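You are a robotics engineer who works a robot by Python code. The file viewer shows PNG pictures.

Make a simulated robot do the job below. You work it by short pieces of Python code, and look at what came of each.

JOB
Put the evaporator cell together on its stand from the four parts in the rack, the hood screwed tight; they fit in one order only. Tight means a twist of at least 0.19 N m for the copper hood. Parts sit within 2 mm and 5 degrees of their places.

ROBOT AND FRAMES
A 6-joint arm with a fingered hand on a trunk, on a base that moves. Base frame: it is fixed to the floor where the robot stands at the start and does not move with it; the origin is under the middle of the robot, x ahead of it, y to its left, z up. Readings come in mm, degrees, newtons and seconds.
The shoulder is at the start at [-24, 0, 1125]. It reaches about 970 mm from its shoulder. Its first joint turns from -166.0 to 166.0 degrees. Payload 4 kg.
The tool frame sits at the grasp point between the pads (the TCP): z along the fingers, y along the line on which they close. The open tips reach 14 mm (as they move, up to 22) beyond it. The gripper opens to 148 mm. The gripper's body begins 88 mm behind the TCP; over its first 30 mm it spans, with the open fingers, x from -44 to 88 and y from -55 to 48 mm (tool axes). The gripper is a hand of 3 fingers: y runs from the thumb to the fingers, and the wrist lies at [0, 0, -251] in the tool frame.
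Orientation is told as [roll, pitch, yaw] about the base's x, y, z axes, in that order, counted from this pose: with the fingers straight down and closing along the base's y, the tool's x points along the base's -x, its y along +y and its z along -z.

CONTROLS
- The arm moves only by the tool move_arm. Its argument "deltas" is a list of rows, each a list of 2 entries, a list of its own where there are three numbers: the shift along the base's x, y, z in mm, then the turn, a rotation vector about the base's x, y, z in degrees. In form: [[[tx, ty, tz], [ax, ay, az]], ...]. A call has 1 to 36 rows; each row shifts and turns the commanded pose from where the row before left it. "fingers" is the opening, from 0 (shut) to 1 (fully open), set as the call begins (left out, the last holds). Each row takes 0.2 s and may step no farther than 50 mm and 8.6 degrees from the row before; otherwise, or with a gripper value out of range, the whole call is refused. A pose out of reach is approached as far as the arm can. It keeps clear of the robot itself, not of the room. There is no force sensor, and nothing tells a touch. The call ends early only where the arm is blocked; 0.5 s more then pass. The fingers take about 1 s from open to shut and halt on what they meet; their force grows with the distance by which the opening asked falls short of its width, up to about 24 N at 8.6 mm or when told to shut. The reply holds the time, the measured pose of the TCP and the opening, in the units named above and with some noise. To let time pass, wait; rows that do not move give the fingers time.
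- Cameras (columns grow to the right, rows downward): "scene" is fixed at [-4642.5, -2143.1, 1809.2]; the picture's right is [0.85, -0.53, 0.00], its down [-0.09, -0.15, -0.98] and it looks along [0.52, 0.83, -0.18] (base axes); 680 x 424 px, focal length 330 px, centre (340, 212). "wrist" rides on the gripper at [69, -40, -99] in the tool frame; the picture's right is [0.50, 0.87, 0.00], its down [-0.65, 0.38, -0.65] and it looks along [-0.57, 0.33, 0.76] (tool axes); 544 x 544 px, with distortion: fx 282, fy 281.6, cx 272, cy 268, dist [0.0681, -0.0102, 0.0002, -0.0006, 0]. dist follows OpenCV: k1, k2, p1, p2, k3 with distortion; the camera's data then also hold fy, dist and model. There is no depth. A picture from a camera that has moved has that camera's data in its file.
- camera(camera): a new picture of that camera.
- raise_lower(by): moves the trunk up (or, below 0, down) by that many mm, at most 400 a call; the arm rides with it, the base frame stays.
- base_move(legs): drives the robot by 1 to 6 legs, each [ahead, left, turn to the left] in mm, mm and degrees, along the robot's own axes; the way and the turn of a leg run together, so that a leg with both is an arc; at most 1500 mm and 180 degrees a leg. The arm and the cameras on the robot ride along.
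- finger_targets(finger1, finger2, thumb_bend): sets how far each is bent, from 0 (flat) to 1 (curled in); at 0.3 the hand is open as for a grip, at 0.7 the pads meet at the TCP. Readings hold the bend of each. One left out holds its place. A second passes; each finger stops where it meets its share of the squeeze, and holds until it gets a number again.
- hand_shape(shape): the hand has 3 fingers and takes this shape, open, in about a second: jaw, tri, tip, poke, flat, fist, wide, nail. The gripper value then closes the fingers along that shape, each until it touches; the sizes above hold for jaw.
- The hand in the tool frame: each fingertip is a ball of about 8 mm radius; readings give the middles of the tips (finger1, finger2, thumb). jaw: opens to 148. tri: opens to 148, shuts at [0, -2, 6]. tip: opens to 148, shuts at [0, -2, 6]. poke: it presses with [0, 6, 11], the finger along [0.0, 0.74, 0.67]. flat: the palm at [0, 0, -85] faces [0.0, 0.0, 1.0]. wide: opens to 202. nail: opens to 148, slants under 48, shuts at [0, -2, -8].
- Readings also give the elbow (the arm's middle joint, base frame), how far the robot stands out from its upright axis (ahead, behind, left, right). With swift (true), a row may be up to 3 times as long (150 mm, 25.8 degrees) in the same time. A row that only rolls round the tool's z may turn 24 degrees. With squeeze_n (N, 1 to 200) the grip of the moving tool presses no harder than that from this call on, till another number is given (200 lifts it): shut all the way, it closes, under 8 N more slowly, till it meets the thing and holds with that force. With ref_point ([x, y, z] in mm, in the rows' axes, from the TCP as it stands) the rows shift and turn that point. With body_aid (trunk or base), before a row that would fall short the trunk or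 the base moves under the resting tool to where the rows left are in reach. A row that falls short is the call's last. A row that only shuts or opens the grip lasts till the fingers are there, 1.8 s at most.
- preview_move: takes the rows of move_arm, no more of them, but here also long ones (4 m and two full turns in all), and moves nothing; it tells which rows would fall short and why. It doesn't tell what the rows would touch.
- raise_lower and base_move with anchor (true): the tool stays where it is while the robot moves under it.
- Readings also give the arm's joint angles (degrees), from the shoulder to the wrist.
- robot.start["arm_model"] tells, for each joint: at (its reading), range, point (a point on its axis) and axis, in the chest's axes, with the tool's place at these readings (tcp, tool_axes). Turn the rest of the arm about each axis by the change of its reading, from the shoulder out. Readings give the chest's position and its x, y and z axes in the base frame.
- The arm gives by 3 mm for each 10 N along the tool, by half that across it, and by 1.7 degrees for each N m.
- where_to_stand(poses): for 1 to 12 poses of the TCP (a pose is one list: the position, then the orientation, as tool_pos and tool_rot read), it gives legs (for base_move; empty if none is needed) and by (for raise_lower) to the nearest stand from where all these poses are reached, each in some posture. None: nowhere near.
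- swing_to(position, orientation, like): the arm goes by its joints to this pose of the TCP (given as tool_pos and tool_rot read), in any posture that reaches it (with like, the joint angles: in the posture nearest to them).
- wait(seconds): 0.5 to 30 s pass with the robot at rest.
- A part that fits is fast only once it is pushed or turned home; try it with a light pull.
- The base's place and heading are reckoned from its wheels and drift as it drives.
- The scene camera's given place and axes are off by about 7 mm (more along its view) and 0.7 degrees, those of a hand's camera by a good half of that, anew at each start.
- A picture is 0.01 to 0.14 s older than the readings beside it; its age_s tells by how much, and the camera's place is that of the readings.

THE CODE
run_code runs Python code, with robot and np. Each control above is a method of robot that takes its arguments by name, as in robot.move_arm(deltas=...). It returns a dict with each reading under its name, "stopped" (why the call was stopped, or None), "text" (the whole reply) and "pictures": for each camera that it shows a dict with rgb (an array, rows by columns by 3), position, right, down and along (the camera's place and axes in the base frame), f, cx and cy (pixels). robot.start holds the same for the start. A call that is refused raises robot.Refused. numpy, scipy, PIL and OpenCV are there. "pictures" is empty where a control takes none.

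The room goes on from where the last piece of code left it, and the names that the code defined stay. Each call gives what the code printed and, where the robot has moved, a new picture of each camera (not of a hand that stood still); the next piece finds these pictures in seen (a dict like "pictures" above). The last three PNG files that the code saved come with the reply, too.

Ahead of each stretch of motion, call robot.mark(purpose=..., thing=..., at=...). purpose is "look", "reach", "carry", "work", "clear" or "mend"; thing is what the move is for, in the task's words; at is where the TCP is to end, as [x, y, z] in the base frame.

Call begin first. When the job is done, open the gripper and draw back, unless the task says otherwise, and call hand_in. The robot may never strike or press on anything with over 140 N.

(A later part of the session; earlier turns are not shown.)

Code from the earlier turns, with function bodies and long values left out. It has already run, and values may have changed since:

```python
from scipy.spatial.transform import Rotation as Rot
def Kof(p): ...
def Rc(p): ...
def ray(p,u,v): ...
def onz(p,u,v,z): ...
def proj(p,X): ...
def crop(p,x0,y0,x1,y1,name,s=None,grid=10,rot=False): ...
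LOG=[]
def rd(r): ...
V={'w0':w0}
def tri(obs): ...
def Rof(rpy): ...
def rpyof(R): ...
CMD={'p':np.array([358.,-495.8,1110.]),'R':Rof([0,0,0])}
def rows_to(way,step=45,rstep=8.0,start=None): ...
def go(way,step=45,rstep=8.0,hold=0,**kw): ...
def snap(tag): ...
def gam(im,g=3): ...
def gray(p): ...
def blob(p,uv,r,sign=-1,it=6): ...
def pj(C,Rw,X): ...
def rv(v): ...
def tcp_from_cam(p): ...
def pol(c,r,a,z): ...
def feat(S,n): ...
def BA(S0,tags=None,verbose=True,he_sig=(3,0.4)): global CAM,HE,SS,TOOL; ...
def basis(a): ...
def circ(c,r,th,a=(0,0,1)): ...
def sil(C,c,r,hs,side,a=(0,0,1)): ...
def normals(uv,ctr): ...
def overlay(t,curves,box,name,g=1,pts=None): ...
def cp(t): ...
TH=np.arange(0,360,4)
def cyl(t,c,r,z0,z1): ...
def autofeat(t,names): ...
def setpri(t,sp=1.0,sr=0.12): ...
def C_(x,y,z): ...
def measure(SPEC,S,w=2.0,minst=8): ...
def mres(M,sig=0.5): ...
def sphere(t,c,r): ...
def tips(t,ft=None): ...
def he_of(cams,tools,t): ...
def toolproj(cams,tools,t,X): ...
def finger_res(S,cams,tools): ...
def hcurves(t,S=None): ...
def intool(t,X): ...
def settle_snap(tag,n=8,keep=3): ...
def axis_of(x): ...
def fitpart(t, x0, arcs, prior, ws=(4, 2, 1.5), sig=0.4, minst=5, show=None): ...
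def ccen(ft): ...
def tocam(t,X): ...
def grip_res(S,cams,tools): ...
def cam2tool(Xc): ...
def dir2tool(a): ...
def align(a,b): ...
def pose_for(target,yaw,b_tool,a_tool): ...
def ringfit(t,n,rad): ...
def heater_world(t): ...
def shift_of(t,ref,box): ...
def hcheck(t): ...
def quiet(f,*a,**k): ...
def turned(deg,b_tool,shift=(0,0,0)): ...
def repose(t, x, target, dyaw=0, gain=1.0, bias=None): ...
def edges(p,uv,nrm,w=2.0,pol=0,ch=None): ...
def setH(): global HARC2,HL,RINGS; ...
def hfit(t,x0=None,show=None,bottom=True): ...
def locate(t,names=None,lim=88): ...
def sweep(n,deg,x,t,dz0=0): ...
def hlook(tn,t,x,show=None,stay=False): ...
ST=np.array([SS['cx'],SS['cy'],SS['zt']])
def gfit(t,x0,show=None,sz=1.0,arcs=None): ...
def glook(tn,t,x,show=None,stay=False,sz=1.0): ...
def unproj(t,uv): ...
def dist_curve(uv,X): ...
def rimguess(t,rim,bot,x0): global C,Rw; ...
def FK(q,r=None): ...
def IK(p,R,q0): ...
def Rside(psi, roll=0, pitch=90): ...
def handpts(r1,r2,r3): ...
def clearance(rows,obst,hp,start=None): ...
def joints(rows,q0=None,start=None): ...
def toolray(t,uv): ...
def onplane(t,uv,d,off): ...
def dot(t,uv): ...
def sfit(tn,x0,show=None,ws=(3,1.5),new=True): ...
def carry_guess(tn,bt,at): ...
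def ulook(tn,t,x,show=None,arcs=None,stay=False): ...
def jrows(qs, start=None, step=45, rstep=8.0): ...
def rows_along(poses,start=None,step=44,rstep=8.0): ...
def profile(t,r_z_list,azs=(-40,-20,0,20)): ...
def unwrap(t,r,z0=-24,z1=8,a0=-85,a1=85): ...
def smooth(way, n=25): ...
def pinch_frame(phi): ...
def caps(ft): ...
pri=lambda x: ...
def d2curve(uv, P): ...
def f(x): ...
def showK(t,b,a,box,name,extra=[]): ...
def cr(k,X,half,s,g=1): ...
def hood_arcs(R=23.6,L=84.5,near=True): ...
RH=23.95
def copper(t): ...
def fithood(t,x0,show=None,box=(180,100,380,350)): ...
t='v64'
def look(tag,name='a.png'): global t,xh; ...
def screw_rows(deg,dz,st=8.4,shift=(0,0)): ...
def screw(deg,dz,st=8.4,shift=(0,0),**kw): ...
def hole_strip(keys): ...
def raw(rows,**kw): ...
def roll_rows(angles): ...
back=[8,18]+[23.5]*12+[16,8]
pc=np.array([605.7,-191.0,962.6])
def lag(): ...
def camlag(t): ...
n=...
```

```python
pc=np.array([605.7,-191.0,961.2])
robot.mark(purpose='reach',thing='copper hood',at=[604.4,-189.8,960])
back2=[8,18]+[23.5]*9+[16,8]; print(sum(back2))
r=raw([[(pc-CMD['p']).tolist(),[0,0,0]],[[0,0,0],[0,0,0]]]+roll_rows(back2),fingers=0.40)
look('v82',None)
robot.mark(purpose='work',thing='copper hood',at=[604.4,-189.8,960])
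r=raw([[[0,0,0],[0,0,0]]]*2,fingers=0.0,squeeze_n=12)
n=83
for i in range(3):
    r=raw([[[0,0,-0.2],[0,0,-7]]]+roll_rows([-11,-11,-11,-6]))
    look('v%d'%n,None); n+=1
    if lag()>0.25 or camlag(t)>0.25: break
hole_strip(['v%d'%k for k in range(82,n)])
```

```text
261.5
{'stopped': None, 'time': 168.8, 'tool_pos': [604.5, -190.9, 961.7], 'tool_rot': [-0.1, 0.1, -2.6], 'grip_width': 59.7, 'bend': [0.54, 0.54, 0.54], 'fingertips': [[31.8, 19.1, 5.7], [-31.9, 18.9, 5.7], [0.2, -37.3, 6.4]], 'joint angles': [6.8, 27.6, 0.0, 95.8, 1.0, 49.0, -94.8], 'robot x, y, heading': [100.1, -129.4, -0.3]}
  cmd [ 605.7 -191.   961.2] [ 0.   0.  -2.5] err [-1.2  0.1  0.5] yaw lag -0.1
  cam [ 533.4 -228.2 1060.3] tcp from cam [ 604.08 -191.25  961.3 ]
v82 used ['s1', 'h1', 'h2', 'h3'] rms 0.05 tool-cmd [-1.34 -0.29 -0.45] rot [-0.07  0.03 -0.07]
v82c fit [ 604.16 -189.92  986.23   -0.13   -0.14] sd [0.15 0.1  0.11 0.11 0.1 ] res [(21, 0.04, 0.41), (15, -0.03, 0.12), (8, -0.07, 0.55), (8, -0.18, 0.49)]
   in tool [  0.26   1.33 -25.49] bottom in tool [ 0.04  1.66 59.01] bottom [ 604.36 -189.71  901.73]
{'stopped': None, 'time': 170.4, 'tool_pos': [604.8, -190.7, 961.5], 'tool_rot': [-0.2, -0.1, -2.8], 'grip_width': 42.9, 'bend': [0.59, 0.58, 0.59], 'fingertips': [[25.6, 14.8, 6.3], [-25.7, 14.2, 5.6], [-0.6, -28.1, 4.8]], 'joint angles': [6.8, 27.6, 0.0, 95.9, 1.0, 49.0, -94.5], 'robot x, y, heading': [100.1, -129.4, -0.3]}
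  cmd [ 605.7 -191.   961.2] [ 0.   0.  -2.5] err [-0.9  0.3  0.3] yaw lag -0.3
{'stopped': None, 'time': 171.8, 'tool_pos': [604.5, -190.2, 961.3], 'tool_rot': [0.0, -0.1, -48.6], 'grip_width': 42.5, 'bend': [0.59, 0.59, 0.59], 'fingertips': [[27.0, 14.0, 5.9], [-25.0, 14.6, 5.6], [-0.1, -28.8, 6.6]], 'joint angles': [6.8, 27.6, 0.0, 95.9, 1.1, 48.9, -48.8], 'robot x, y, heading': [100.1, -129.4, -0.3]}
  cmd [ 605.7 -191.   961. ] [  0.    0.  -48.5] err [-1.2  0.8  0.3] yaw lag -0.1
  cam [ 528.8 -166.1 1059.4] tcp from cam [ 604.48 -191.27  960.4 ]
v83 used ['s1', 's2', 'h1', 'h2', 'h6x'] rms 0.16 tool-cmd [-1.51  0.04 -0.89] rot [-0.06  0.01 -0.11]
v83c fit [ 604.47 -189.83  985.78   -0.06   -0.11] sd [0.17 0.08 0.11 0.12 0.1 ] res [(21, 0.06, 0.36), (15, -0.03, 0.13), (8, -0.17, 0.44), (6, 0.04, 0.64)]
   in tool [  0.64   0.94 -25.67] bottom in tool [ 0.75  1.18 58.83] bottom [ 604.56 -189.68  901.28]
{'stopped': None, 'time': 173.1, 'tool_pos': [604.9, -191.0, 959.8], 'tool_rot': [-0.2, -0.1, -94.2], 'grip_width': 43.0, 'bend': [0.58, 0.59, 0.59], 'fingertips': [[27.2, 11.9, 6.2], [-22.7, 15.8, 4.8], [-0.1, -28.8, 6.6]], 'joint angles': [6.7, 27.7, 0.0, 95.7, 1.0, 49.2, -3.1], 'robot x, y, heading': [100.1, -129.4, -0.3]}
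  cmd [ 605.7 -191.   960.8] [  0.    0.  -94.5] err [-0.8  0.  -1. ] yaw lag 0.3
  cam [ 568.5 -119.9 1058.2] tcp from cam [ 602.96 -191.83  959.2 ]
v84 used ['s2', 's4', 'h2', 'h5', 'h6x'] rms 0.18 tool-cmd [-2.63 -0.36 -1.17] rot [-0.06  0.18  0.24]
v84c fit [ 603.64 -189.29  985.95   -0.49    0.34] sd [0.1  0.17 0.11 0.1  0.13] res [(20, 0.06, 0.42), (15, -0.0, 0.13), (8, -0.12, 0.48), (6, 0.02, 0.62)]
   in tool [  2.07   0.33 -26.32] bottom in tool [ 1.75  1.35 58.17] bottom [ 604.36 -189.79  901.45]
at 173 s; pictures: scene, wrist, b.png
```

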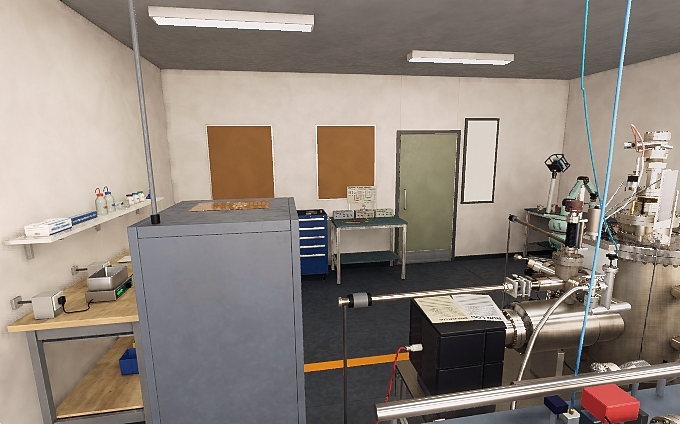

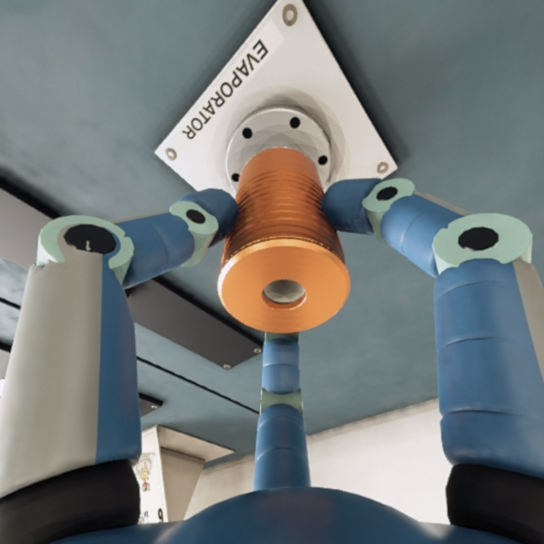

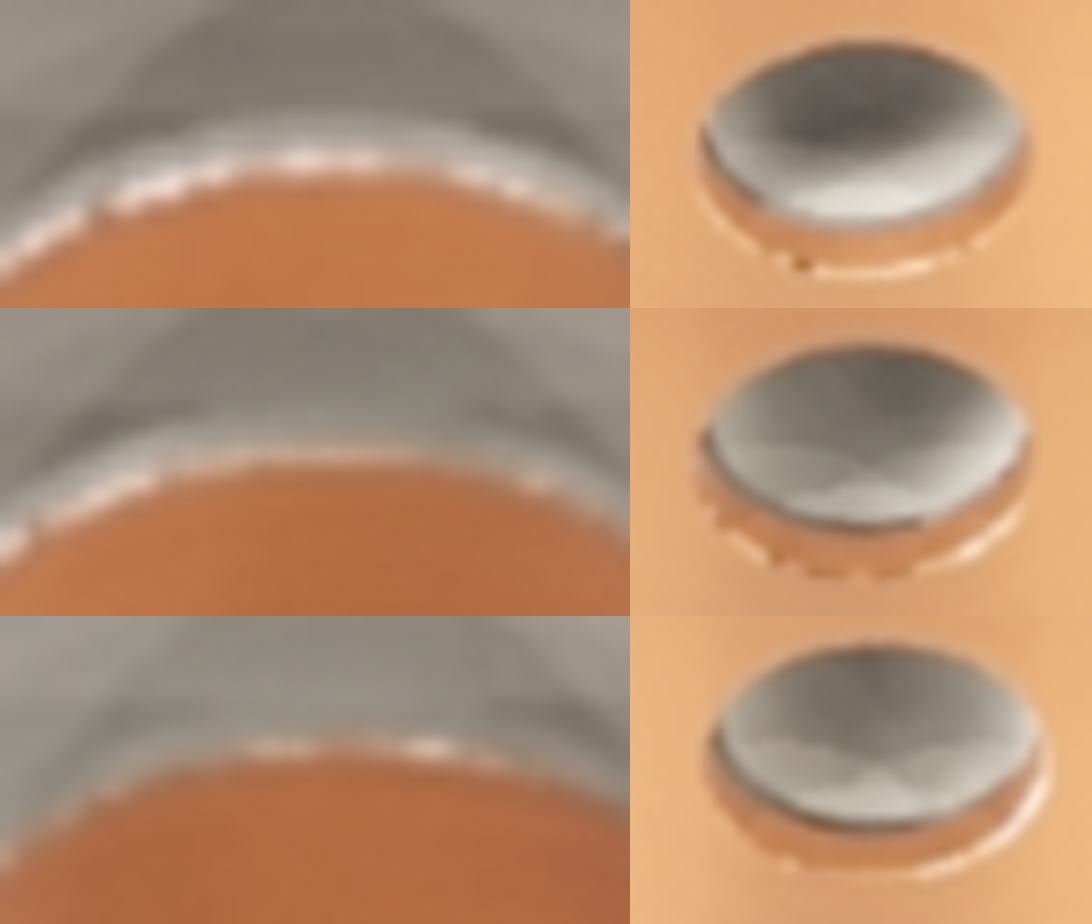

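```python
r=raw([[[0,0,0],[0,0,0]]]+roll_rows([-4,-5,-5,-4]),fingers=0.0,squeeze_n=19)
look('v85',None); print(lag(),camlag(t))
hole_strip(['v83','v84','v85'])
```

```text
{'stopped': None, 'time': 174.5, 'tool_pos': [604.3, -189.1, 961.4], 'tool_rot': [0.3, 0.0, -111.7], 'grip_width': 43.0, 'bend': [0.59, 0.59, 0.58], 'fingertips': [[24.9, 13.4, 4.7], [-21.8, 17.9, 4.4], [-0.4, -27.7, 5.3]], 'joint angles': [6.7, 27.6, 0.0, 96.0, 1.1, 48.6, 14.3], 'robot x, y, heading': [100.2, -129.4, -0.3]}
  cmd [ 605.7 -191.   960.8] [   0.     0.  -112.5] err [-1.4  1.9  0.6] yaw lag 0.8
  cam [ 591.5 -111.2 1058.4] tcp from cam [ 602.05 -190.26  959.4 ]
v85 used ['s2', 's4', 'h2', 'h5', 'h6x'] rms 0.2 tool-cmd [-1.51  0.62 -1.35] rot [-0.1  -0.1   0.76]
v85c fit [ 604.12 -189.42  985.95   -0.16    0.21] sd [0.06 0.19 0.11 0.09 0.14] res [(18, 0.05, 0.4), (15, -0.01, 0.11), (8, -0.0, 0.48), (6, -0.02, 0.75)]
   in tool [  0.84  -0.36 -26.5 ] bottom in tool [ 0.72 -0.23 58.  ] bottom [ 604.35 -189.73  901.45]
0.7999999999998693 0.7571451782833242
at 174 s; pictures: scene, wrist, b.png
```

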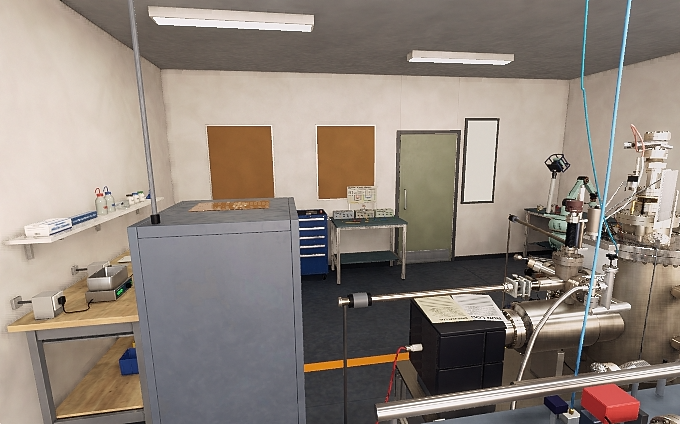

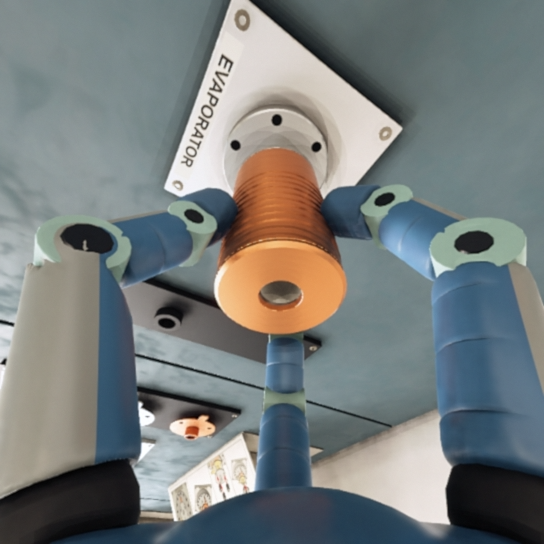

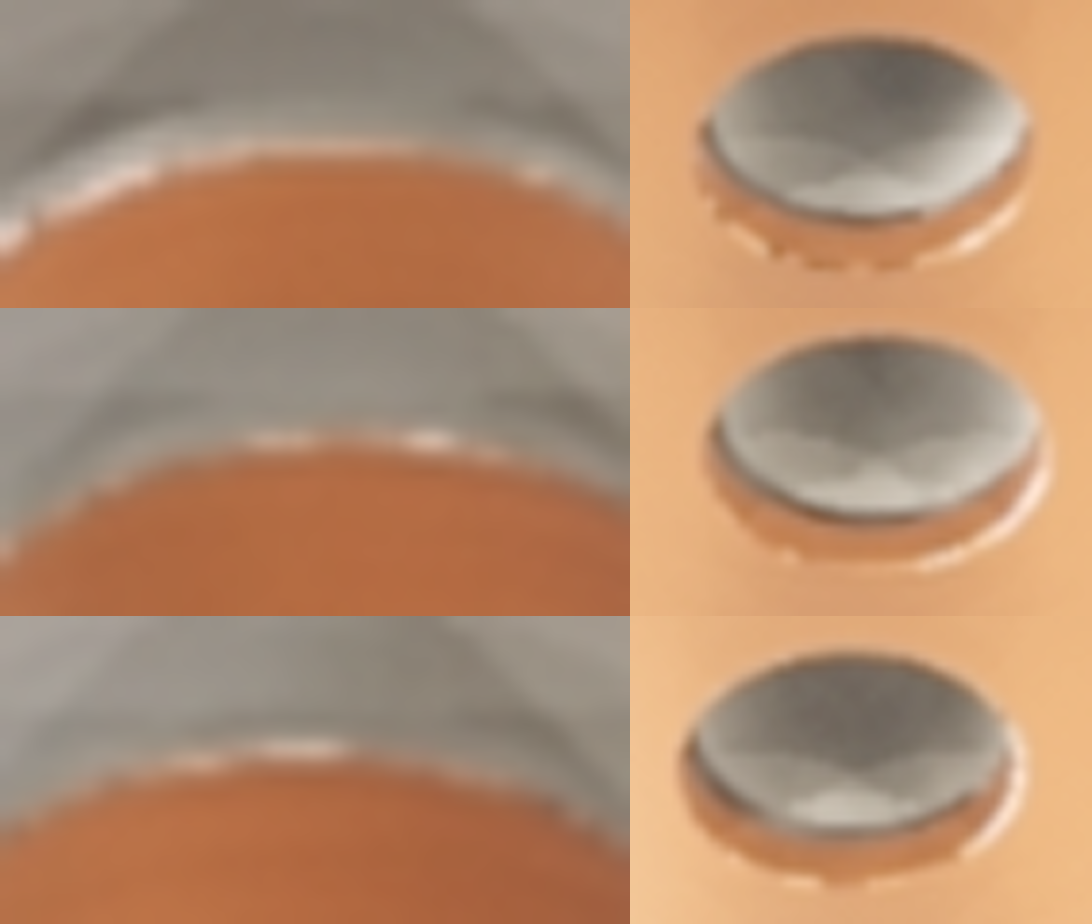

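```python
robot.mark(purpose='clear',thing='copper hood',at=[604.4,-189.8,1085])
r=raw([[[0,0,0],[0,0,0]]]*2+[[[0,0,z],[0,0,0]] for z in (10,25,35,35,20)],fingers=0.55)
p=settle_snap('v86'); t='v86'; locate(t)
xh=fithood(t,np.r_[ST[:2],985.9,0,0])
overlay(t,[circ([ST[0],ST[1],985.9],RH,TH),circ([ST[0],ST[1],901.4],RH,TH)],(210,50,350,200),'a.png')
```

```text
{'stopped': None, 'time': 177.1, 'tool_pos': [606.2, -189.0, 1086.6], 'tool_rot': [0.3, -0.1, -112.6], 'grip_width': 81.7, 'bend': [0.48, 0.48, 0.47], 'fingertips': [[42.2, 25.0, 6.0], [-41.3, 24.8, 5.9], [-0.4, -48.7, 4.5]], 'joint angles': [6.8, 18.8, 0.0, 87.7, 0.9, 65.7, 15.6], 'robot x, y, heading': [100.1, -129.4, -0.3]}
  cmd [ 605.7 -191.  1085.8] [   0.     0.  -112.5] err [0.5 2.  0.8] yaw lag -0.1
  cam [ 593.9 -110.7 1185.8] tcp from cam [ 604.45 -189.76 1086.8 ]
v86 used ['s1', 's2', 's4', 'h2', 'h5', 'h6x'] rms 0.12 tool-cmd [-1.46  0.97  1.05] rot [-0.12 -0.1  -0.16]
v86c fit [ 604.65 -189.58  985.56    0.12    0.19] sd [0.09 0.23 0.45 0.14 0.15] res [(19, 0.03, 0.31), (15, 0.05, 0.17), (8, -0.09, 0.12), (8, 0.08, 0.03)]
   in tool [  0.69  -0.03 101.29] bottom in tool [  0.47  -0.29 185.79] bottom [ 604.47 -189.87  901.06]
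at 177 s; pictures: scene, wrist, a.png
```

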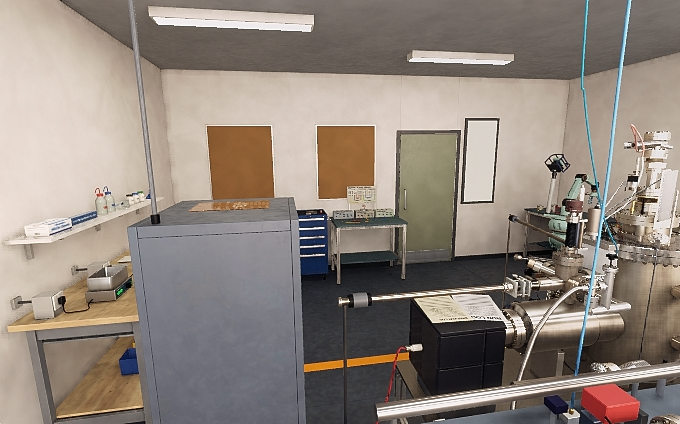

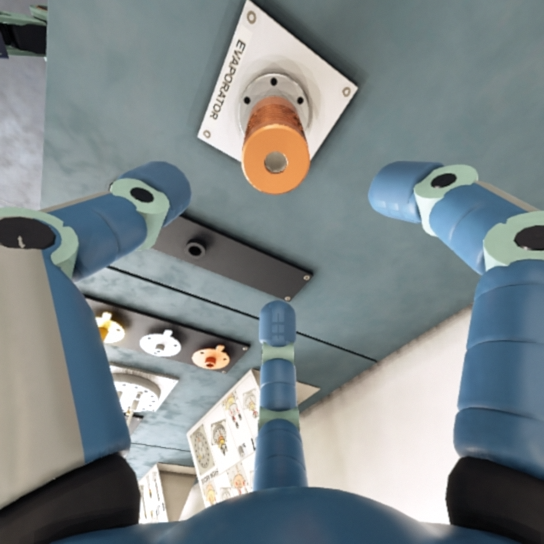

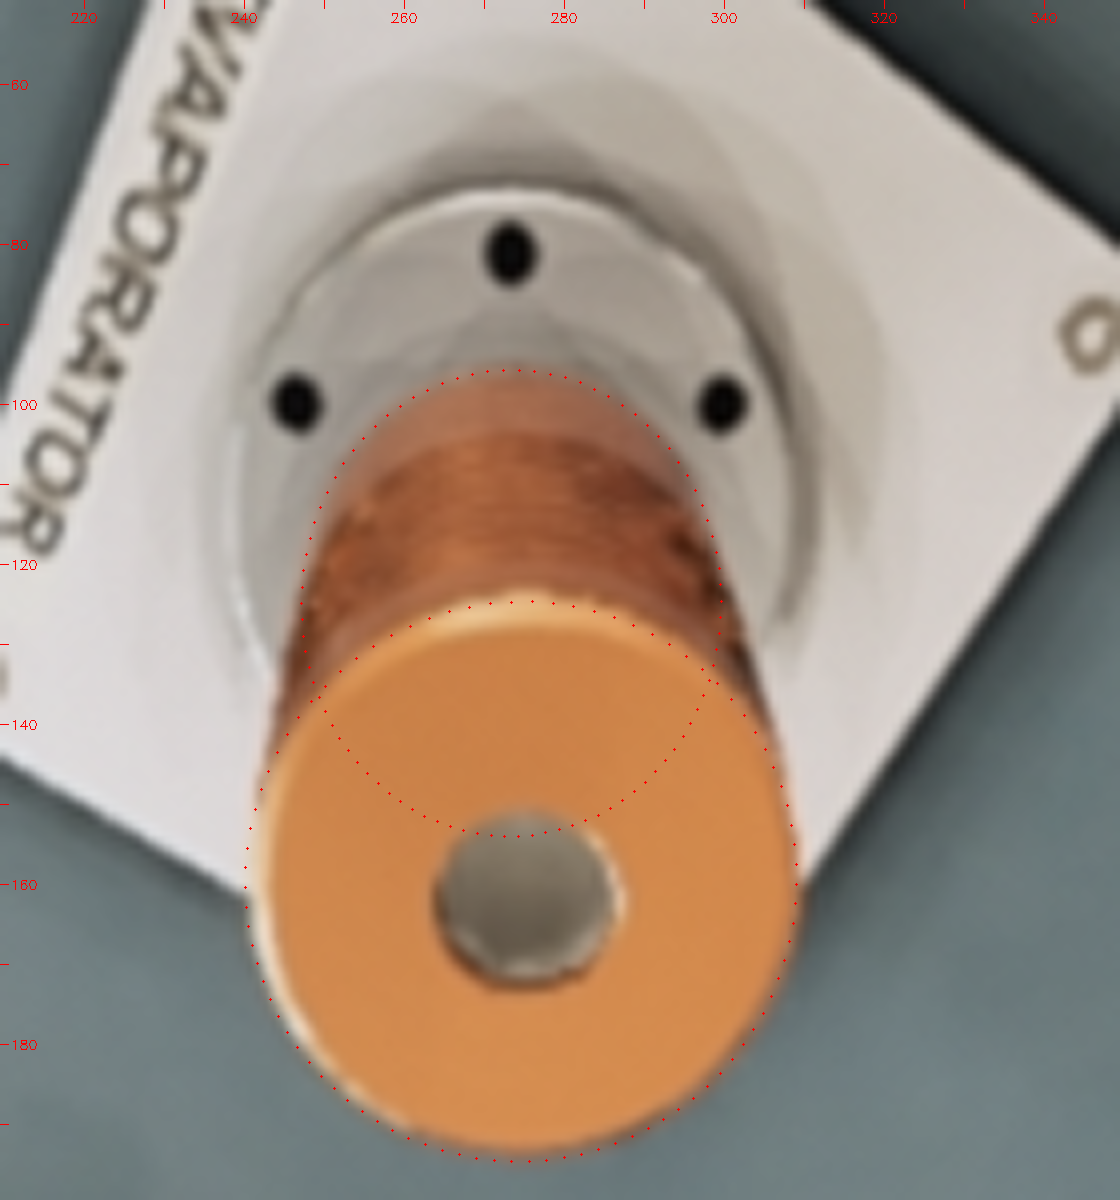

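Request:
hand_in()

```text
Handed in.
```

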